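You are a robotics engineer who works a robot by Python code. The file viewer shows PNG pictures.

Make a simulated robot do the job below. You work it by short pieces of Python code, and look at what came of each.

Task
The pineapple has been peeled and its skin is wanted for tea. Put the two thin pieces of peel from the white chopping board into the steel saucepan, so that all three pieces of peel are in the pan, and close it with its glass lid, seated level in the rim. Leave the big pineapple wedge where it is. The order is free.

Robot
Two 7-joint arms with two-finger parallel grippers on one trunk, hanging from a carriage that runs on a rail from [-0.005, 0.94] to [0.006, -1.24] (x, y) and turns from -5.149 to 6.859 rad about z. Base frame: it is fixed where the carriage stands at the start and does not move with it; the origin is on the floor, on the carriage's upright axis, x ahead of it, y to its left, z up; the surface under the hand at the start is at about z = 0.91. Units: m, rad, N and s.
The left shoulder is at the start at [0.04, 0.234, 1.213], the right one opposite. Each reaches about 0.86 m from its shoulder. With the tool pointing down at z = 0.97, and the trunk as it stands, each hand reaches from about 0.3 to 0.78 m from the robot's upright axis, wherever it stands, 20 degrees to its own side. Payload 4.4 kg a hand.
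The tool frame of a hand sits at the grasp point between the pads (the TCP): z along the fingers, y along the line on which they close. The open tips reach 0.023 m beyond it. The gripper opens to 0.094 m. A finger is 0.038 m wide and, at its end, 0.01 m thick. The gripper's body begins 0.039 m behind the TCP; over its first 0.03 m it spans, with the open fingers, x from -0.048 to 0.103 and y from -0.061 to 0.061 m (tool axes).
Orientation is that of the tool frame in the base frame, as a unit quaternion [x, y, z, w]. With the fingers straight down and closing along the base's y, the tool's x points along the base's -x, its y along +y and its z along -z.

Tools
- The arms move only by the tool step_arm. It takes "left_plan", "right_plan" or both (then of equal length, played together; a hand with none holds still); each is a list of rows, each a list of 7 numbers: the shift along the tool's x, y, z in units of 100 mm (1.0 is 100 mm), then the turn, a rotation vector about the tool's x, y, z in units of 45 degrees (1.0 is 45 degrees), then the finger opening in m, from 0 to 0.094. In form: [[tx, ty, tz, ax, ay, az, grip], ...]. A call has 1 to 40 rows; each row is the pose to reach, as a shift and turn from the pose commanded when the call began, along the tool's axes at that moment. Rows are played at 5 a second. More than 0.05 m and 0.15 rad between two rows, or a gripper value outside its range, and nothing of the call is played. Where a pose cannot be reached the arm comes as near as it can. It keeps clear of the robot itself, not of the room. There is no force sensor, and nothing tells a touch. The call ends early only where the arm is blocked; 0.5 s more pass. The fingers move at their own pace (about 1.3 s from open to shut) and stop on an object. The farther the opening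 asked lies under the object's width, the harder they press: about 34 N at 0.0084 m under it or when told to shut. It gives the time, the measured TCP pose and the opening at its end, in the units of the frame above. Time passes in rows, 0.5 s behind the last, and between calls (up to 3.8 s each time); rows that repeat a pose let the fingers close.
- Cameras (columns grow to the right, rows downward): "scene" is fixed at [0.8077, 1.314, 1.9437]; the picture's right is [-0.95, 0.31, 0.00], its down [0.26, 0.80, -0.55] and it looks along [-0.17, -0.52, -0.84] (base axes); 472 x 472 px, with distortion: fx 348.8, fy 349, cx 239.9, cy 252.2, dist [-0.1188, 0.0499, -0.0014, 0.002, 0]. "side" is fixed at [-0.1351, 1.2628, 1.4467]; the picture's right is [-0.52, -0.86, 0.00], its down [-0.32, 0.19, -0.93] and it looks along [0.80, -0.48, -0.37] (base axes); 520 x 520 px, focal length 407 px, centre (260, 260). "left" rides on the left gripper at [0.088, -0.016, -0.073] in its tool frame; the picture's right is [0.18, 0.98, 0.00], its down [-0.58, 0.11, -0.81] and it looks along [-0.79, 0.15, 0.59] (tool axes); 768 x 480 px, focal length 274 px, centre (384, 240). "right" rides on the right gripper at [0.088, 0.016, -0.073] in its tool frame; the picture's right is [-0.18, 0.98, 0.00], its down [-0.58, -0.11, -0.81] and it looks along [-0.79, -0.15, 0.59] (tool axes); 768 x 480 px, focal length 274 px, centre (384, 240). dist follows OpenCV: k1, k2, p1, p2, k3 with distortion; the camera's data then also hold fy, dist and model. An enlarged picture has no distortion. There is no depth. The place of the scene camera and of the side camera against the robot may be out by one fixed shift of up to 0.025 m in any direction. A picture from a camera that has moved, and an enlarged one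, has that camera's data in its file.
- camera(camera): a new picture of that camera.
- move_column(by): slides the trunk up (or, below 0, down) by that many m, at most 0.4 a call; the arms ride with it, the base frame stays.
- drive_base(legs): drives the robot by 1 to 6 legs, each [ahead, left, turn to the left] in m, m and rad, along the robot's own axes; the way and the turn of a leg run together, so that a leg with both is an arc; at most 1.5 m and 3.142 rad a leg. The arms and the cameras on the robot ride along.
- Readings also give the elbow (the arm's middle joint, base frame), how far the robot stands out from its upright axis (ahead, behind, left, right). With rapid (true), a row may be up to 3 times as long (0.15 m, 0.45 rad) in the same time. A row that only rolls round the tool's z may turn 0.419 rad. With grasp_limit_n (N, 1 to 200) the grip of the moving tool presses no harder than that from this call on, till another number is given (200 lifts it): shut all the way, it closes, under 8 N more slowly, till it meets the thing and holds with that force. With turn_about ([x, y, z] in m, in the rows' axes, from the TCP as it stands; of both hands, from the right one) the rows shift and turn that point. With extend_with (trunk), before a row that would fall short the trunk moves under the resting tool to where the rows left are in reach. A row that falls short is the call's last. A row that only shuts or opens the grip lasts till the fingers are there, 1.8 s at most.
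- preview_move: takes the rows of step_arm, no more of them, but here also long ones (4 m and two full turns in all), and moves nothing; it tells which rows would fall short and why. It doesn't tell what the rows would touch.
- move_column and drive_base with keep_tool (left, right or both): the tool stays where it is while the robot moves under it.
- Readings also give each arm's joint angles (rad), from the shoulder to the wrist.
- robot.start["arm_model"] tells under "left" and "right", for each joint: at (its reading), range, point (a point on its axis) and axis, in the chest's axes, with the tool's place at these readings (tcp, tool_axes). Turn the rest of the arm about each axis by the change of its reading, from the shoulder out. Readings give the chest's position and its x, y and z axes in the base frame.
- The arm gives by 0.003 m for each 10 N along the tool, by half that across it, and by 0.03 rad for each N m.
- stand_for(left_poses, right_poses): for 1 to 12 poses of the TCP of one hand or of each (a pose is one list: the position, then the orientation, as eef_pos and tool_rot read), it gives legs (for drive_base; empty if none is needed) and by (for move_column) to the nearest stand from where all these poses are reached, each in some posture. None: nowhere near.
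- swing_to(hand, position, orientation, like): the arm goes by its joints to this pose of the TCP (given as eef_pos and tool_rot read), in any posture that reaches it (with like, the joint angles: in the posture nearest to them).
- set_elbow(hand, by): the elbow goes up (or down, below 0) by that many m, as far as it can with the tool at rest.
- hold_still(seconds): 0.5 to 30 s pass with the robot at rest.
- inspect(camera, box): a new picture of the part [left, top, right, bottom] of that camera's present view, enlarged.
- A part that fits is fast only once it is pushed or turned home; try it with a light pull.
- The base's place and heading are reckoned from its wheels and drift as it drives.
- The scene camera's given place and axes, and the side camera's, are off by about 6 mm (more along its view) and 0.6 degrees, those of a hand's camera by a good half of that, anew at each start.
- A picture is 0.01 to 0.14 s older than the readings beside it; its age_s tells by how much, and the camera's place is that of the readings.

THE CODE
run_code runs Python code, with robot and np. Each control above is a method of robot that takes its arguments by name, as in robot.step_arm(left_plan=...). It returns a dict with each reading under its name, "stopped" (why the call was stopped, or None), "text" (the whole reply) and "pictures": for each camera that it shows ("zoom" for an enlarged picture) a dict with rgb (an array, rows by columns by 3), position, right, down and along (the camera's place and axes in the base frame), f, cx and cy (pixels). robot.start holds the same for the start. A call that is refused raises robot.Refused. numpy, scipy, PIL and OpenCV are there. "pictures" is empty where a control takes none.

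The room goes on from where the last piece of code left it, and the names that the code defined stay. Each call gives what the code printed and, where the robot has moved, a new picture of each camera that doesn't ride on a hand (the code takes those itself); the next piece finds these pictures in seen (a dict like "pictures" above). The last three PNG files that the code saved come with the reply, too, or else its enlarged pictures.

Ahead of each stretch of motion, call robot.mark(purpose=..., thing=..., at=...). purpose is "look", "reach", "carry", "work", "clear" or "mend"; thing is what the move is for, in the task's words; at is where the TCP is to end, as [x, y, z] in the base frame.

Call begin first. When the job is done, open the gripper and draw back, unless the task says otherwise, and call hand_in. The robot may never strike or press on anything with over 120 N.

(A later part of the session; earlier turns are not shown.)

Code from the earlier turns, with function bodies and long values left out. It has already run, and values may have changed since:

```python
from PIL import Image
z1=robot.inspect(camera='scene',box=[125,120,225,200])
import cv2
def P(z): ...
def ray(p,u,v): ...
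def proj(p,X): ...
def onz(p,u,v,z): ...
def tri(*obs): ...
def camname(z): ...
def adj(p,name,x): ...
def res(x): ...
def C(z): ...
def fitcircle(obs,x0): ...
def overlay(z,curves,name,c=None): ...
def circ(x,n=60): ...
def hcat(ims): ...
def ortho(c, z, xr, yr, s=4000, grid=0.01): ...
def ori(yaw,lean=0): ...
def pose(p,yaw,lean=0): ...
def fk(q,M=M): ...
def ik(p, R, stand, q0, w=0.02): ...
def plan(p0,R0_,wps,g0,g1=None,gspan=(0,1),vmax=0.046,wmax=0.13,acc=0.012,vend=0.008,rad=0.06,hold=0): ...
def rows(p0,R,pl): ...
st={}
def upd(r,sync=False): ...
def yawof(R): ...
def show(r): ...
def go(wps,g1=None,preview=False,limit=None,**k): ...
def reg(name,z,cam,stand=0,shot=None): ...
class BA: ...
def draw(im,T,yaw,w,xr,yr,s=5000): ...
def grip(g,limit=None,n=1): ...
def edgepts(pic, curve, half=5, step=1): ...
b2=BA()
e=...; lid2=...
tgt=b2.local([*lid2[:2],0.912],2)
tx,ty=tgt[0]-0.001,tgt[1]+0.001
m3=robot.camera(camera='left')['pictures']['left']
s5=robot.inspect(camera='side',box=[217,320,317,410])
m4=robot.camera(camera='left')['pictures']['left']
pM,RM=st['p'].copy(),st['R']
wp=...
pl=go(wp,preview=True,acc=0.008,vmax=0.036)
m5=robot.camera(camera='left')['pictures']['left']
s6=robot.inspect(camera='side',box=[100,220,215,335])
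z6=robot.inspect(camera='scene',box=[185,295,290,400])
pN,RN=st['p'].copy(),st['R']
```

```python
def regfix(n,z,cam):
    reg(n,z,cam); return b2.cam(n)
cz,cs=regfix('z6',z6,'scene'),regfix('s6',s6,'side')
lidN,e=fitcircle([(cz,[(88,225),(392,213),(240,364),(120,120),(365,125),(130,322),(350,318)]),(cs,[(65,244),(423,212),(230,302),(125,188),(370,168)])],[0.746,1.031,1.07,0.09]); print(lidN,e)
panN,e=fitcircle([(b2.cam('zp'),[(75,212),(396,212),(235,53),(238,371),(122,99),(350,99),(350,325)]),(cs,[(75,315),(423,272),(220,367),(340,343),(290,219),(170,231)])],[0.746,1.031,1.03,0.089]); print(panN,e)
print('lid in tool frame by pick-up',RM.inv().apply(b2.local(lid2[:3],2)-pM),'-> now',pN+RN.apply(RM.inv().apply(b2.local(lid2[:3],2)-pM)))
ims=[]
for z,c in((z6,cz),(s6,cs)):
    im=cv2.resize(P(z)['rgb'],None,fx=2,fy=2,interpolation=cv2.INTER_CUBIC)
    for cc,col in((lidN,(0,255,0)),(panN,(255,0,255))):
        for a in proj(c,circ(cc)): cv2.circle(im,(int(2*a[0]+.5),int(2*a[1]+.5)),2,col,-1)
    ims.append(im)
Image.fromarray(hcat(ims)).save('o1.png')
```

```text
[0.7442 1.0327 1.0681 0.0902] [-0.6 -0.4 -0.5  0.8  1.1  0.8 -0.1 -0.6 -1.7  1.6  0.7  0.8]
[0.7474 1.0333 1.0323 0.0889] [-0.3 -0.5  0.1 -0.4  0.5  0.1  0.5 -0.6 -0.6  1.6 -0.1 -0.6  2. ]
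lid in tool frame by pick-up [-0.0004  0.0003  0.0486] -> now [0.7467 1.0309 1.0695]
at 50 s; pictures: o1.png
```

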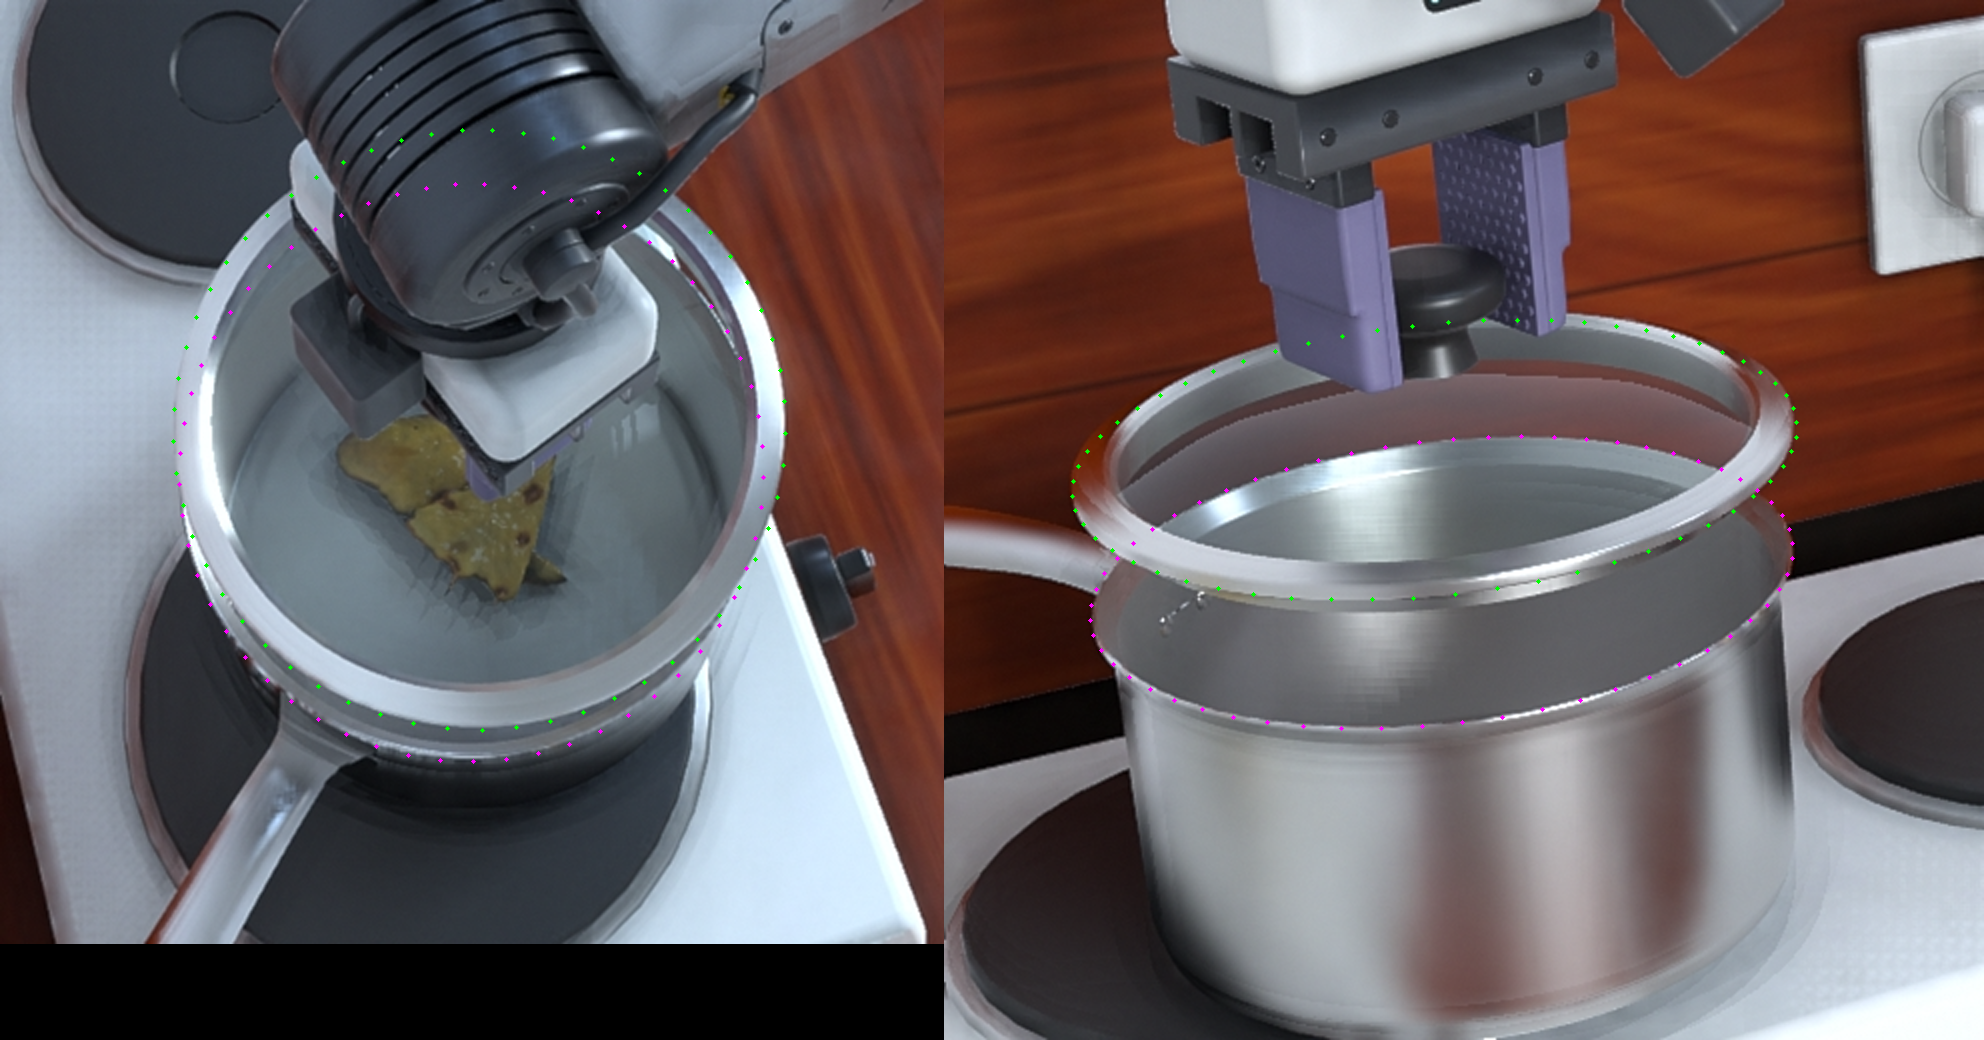

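```python
r=go([([0.748,1.0348,1.105],ori(20),0.008),([0.748,1.0348,1.0835],ori(20))],acc=0.005,vend=0.002,vmax=0.01)
m6=robot.camera(camera='left')['pictures']['left']; Image.fromarray(m6['rgb']).save('h.png')
s7=robot.inspect(camera='side',box=[110,235,205,330]); z7=robot.inspect(camera='scene',box=[185,295,290,400])
Image.fromarray(hcat([P(z7)['rgb'],P(s7)['rgb']])).save('b.png')
```

```text
t 51.3 stopped None p [0.7502, 1.0311, 1.0836] yaw 19.8 z [ 0.0023 -0.0016 -1.    ] w 0.0401 
 q [1.178, 1.979, -1.484, 0.813, 1.873, -1.477, 0.131] elbow [0.4401, 0.9346, 1.2684] base [-0.0015, 0.534, -0.953] chest [-0.0026, 0.535, 1.2167]
at 51 s; pictures: scene, side, h.png, b.png
```

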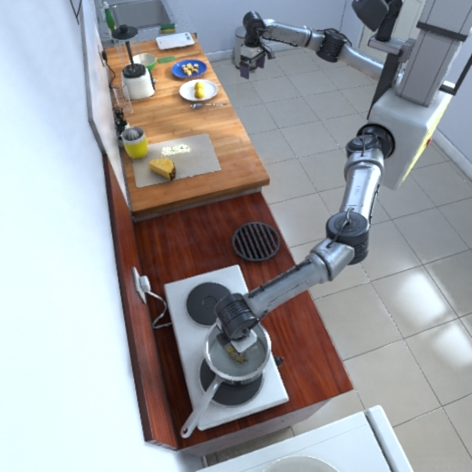

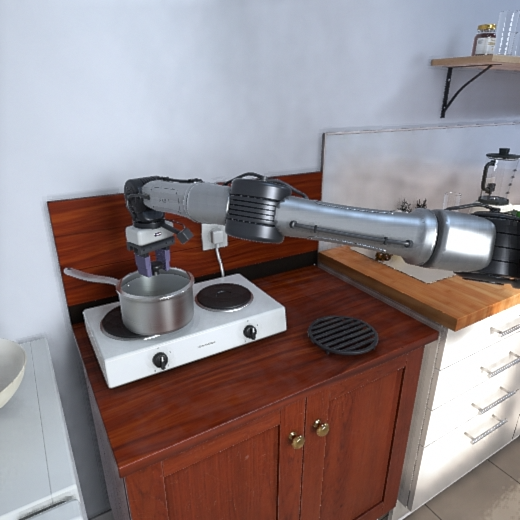

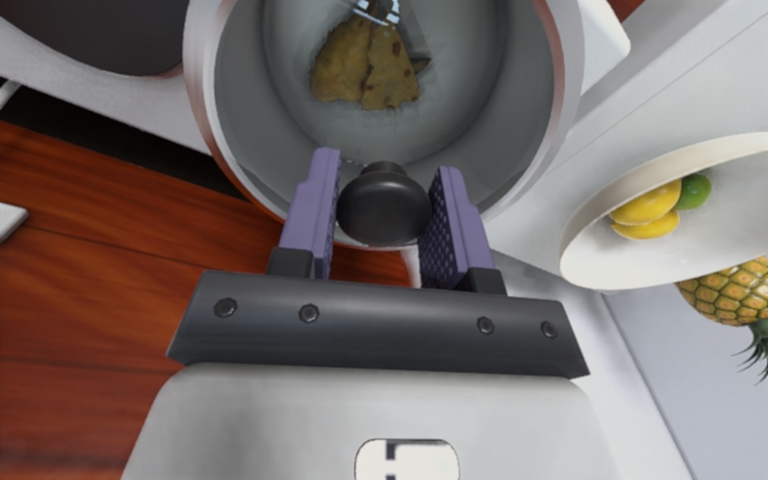

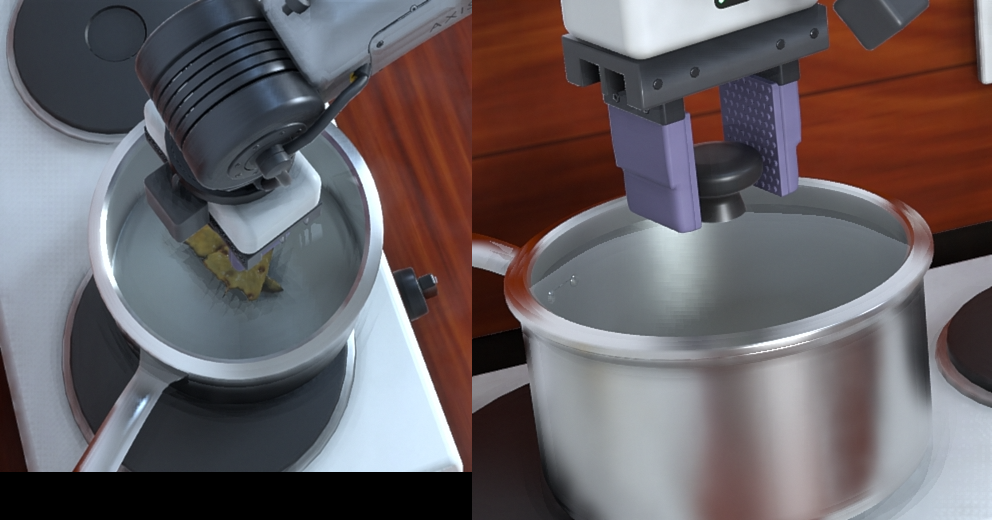

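```python
robot.mark(purpose='clear',thing='the glass lid',at=[0.60,0.86,1.19])
r=grip(0.07)
r=go([([0.748,1.0348,1.16],ori(20),0.035),([0.60,0.86,1.19],ori(10))],g1=0.094,gspan=(0.15,1),acc=0.010,vend=0.008)
s8=robot.inspect(camera='side',box=[110,245,205,340]); z8=robot.inspect(camera='scene',box=[190,305,285,400])
c8z,c8s=regfix('z8',z8,'scene'),regfix('s8',s8,'side')
Image.fromarray(hcat([P(z8)['rgb'],P(s8)['rgb']])).save('b.png')
z9=robot.inspect(camera='scene',box=[125,120,225,200])
Image.fromarray(hcat([P(z1)['rgb'],P(z9)['rgb']])).save('c.png')
m7=robot.camera(camera='left')['pictures']['left']; Image.fromarray(m7['rgb']).save('h.png')
```

```text
t 52.3 stopped None p [0.7502, 1.0311, 1.0836] yaw 19.8 z [ 0.0023 -0.0016 -1.    ] w 0.0701 
 q [1.178, 1.979, -1.484, 0.813, 1.873, -1.477, 0.131] elbow [0.4401, 0.9346, 1.2684] base [-0.0015, 0.534, -0.953] chest [-0.0025, 0.535, 1.2167]
t 54.9 stopped None p [0.6012, 0.8576, 1.1888] yaw 10.0 z [ 0.0043 -0.0036 -1.    ] w 0.094 
 q [1.126, 2.421, -1.162, 1.871, 1.916, -1.564, 0.648] elbow [0.2963, 0.9811, 1.3375] base [-0.0015, 0.534, -0.953] chest [-0.0025, 0.535, 1.2167]
at 55 s; pictures: scene, side, b.png, c.png, h.png
```

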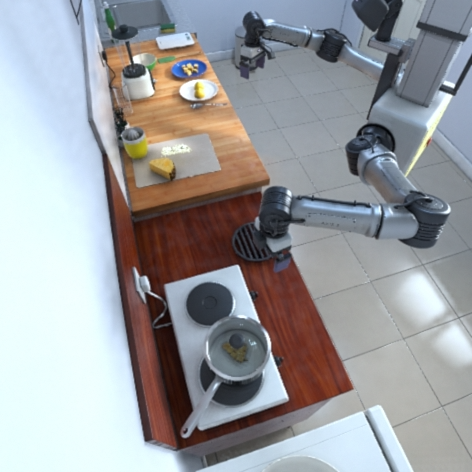

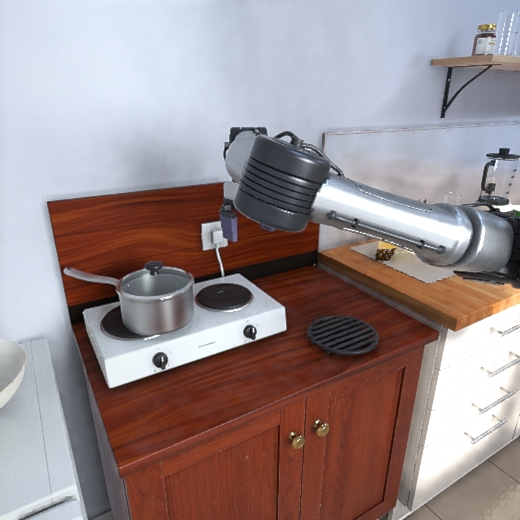

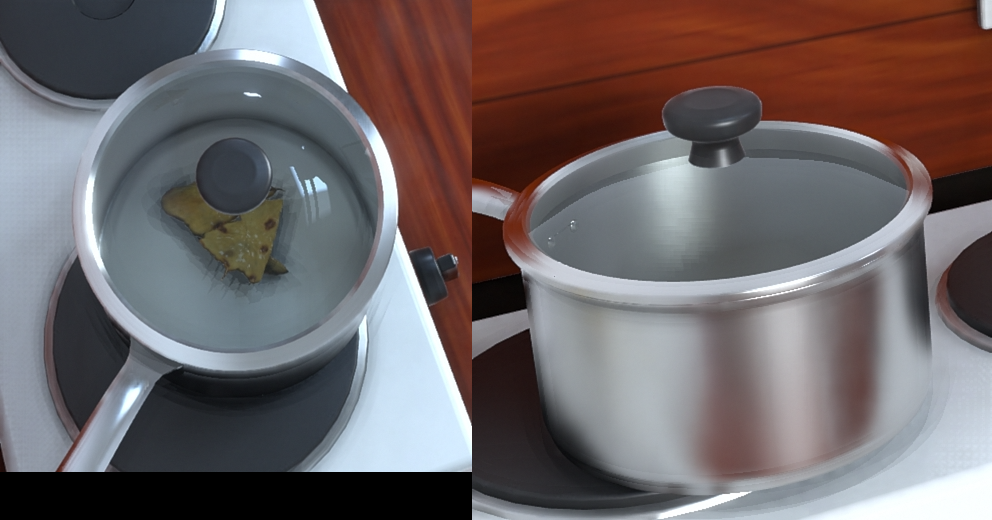

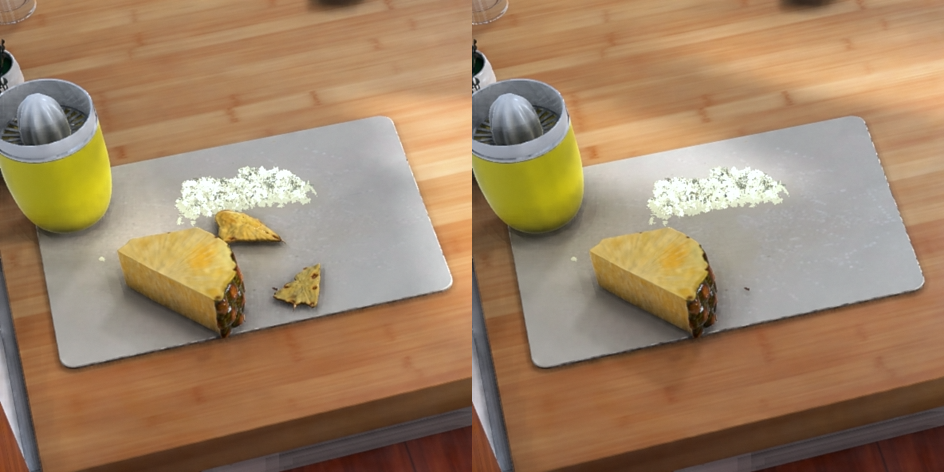

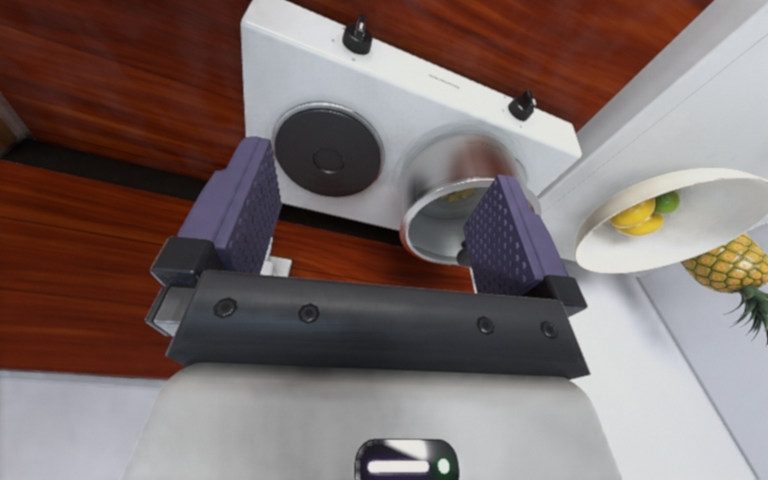

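```python
obs=[(c8z,[(73,210),(399,208),(236,48),(238,371),(120,95),(352,95),(352,323),(115,318)]),(c8s,[(31,230),(461,188),(210,303),(340,280),(90,281),(310,123),(100,160),(420,145)])]
lf,e=fitcircle(obs,[0.747,1.033,1.035,0.09]); print('level fit',lf,e,'offset from pan',lf[:3]-panN[:3])
kt=tri((c8z,234,174),(c8s,240,98)); print('knob top',kt,'off axis',kt[0][:2]-lf[:2])
sd9=robot.inspect(camera='side',box=[130,300,290,390])
ims=[overlay(z,[circ(lf)],'',c) for z,c in((z8,c8z),(s8,c8s))]
Image.fromarray(hcat(ims+[P(sd9)['rgb']])).save('o1.png')
```

```text
level fit [0.7469 1.0327 1.0347 0.0899] [-0.1 -0.2  0.4 -0.   1.   0.3  0.2 -0.3  0.5 -0.7  1.4 -0.2 -1.6 -0.6
  0.5 -1. ] offset from pan [-0.0005 -0.0006  0.0024]
knob top (array([0.7475, 1.0334, 1.0833]), [0.0004, 0.0004]) off axis [0.0006 0.0007]
at 55 s; pictures: o1.png
```

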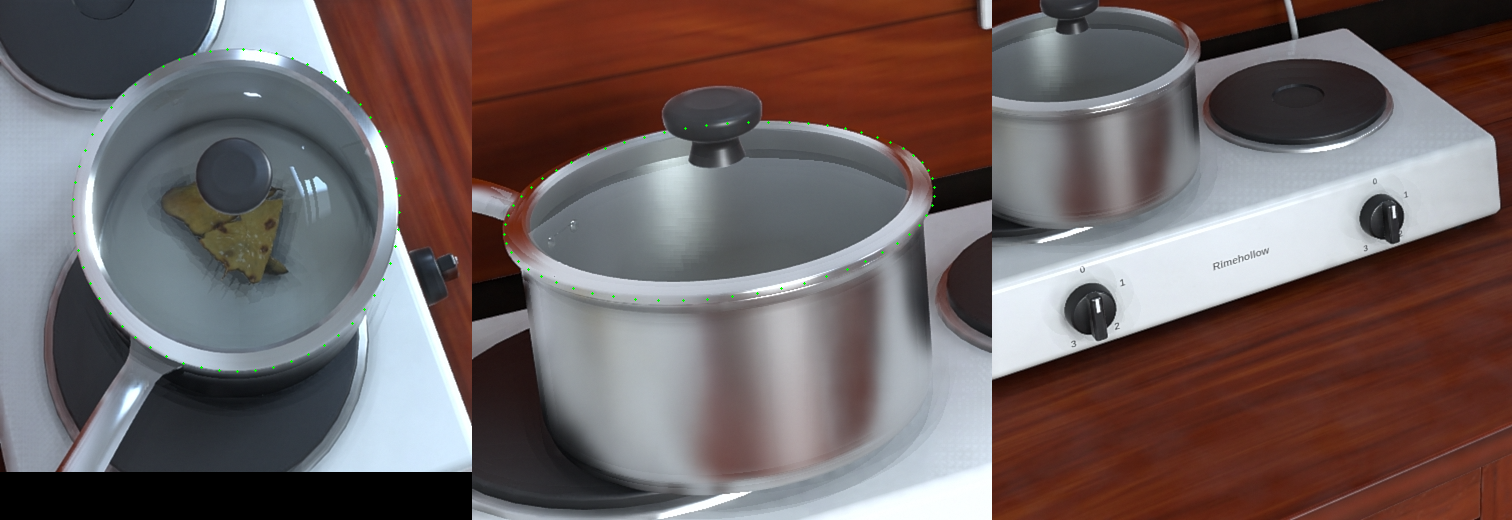

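Request:
hand_in()

```text
Handed in.
```

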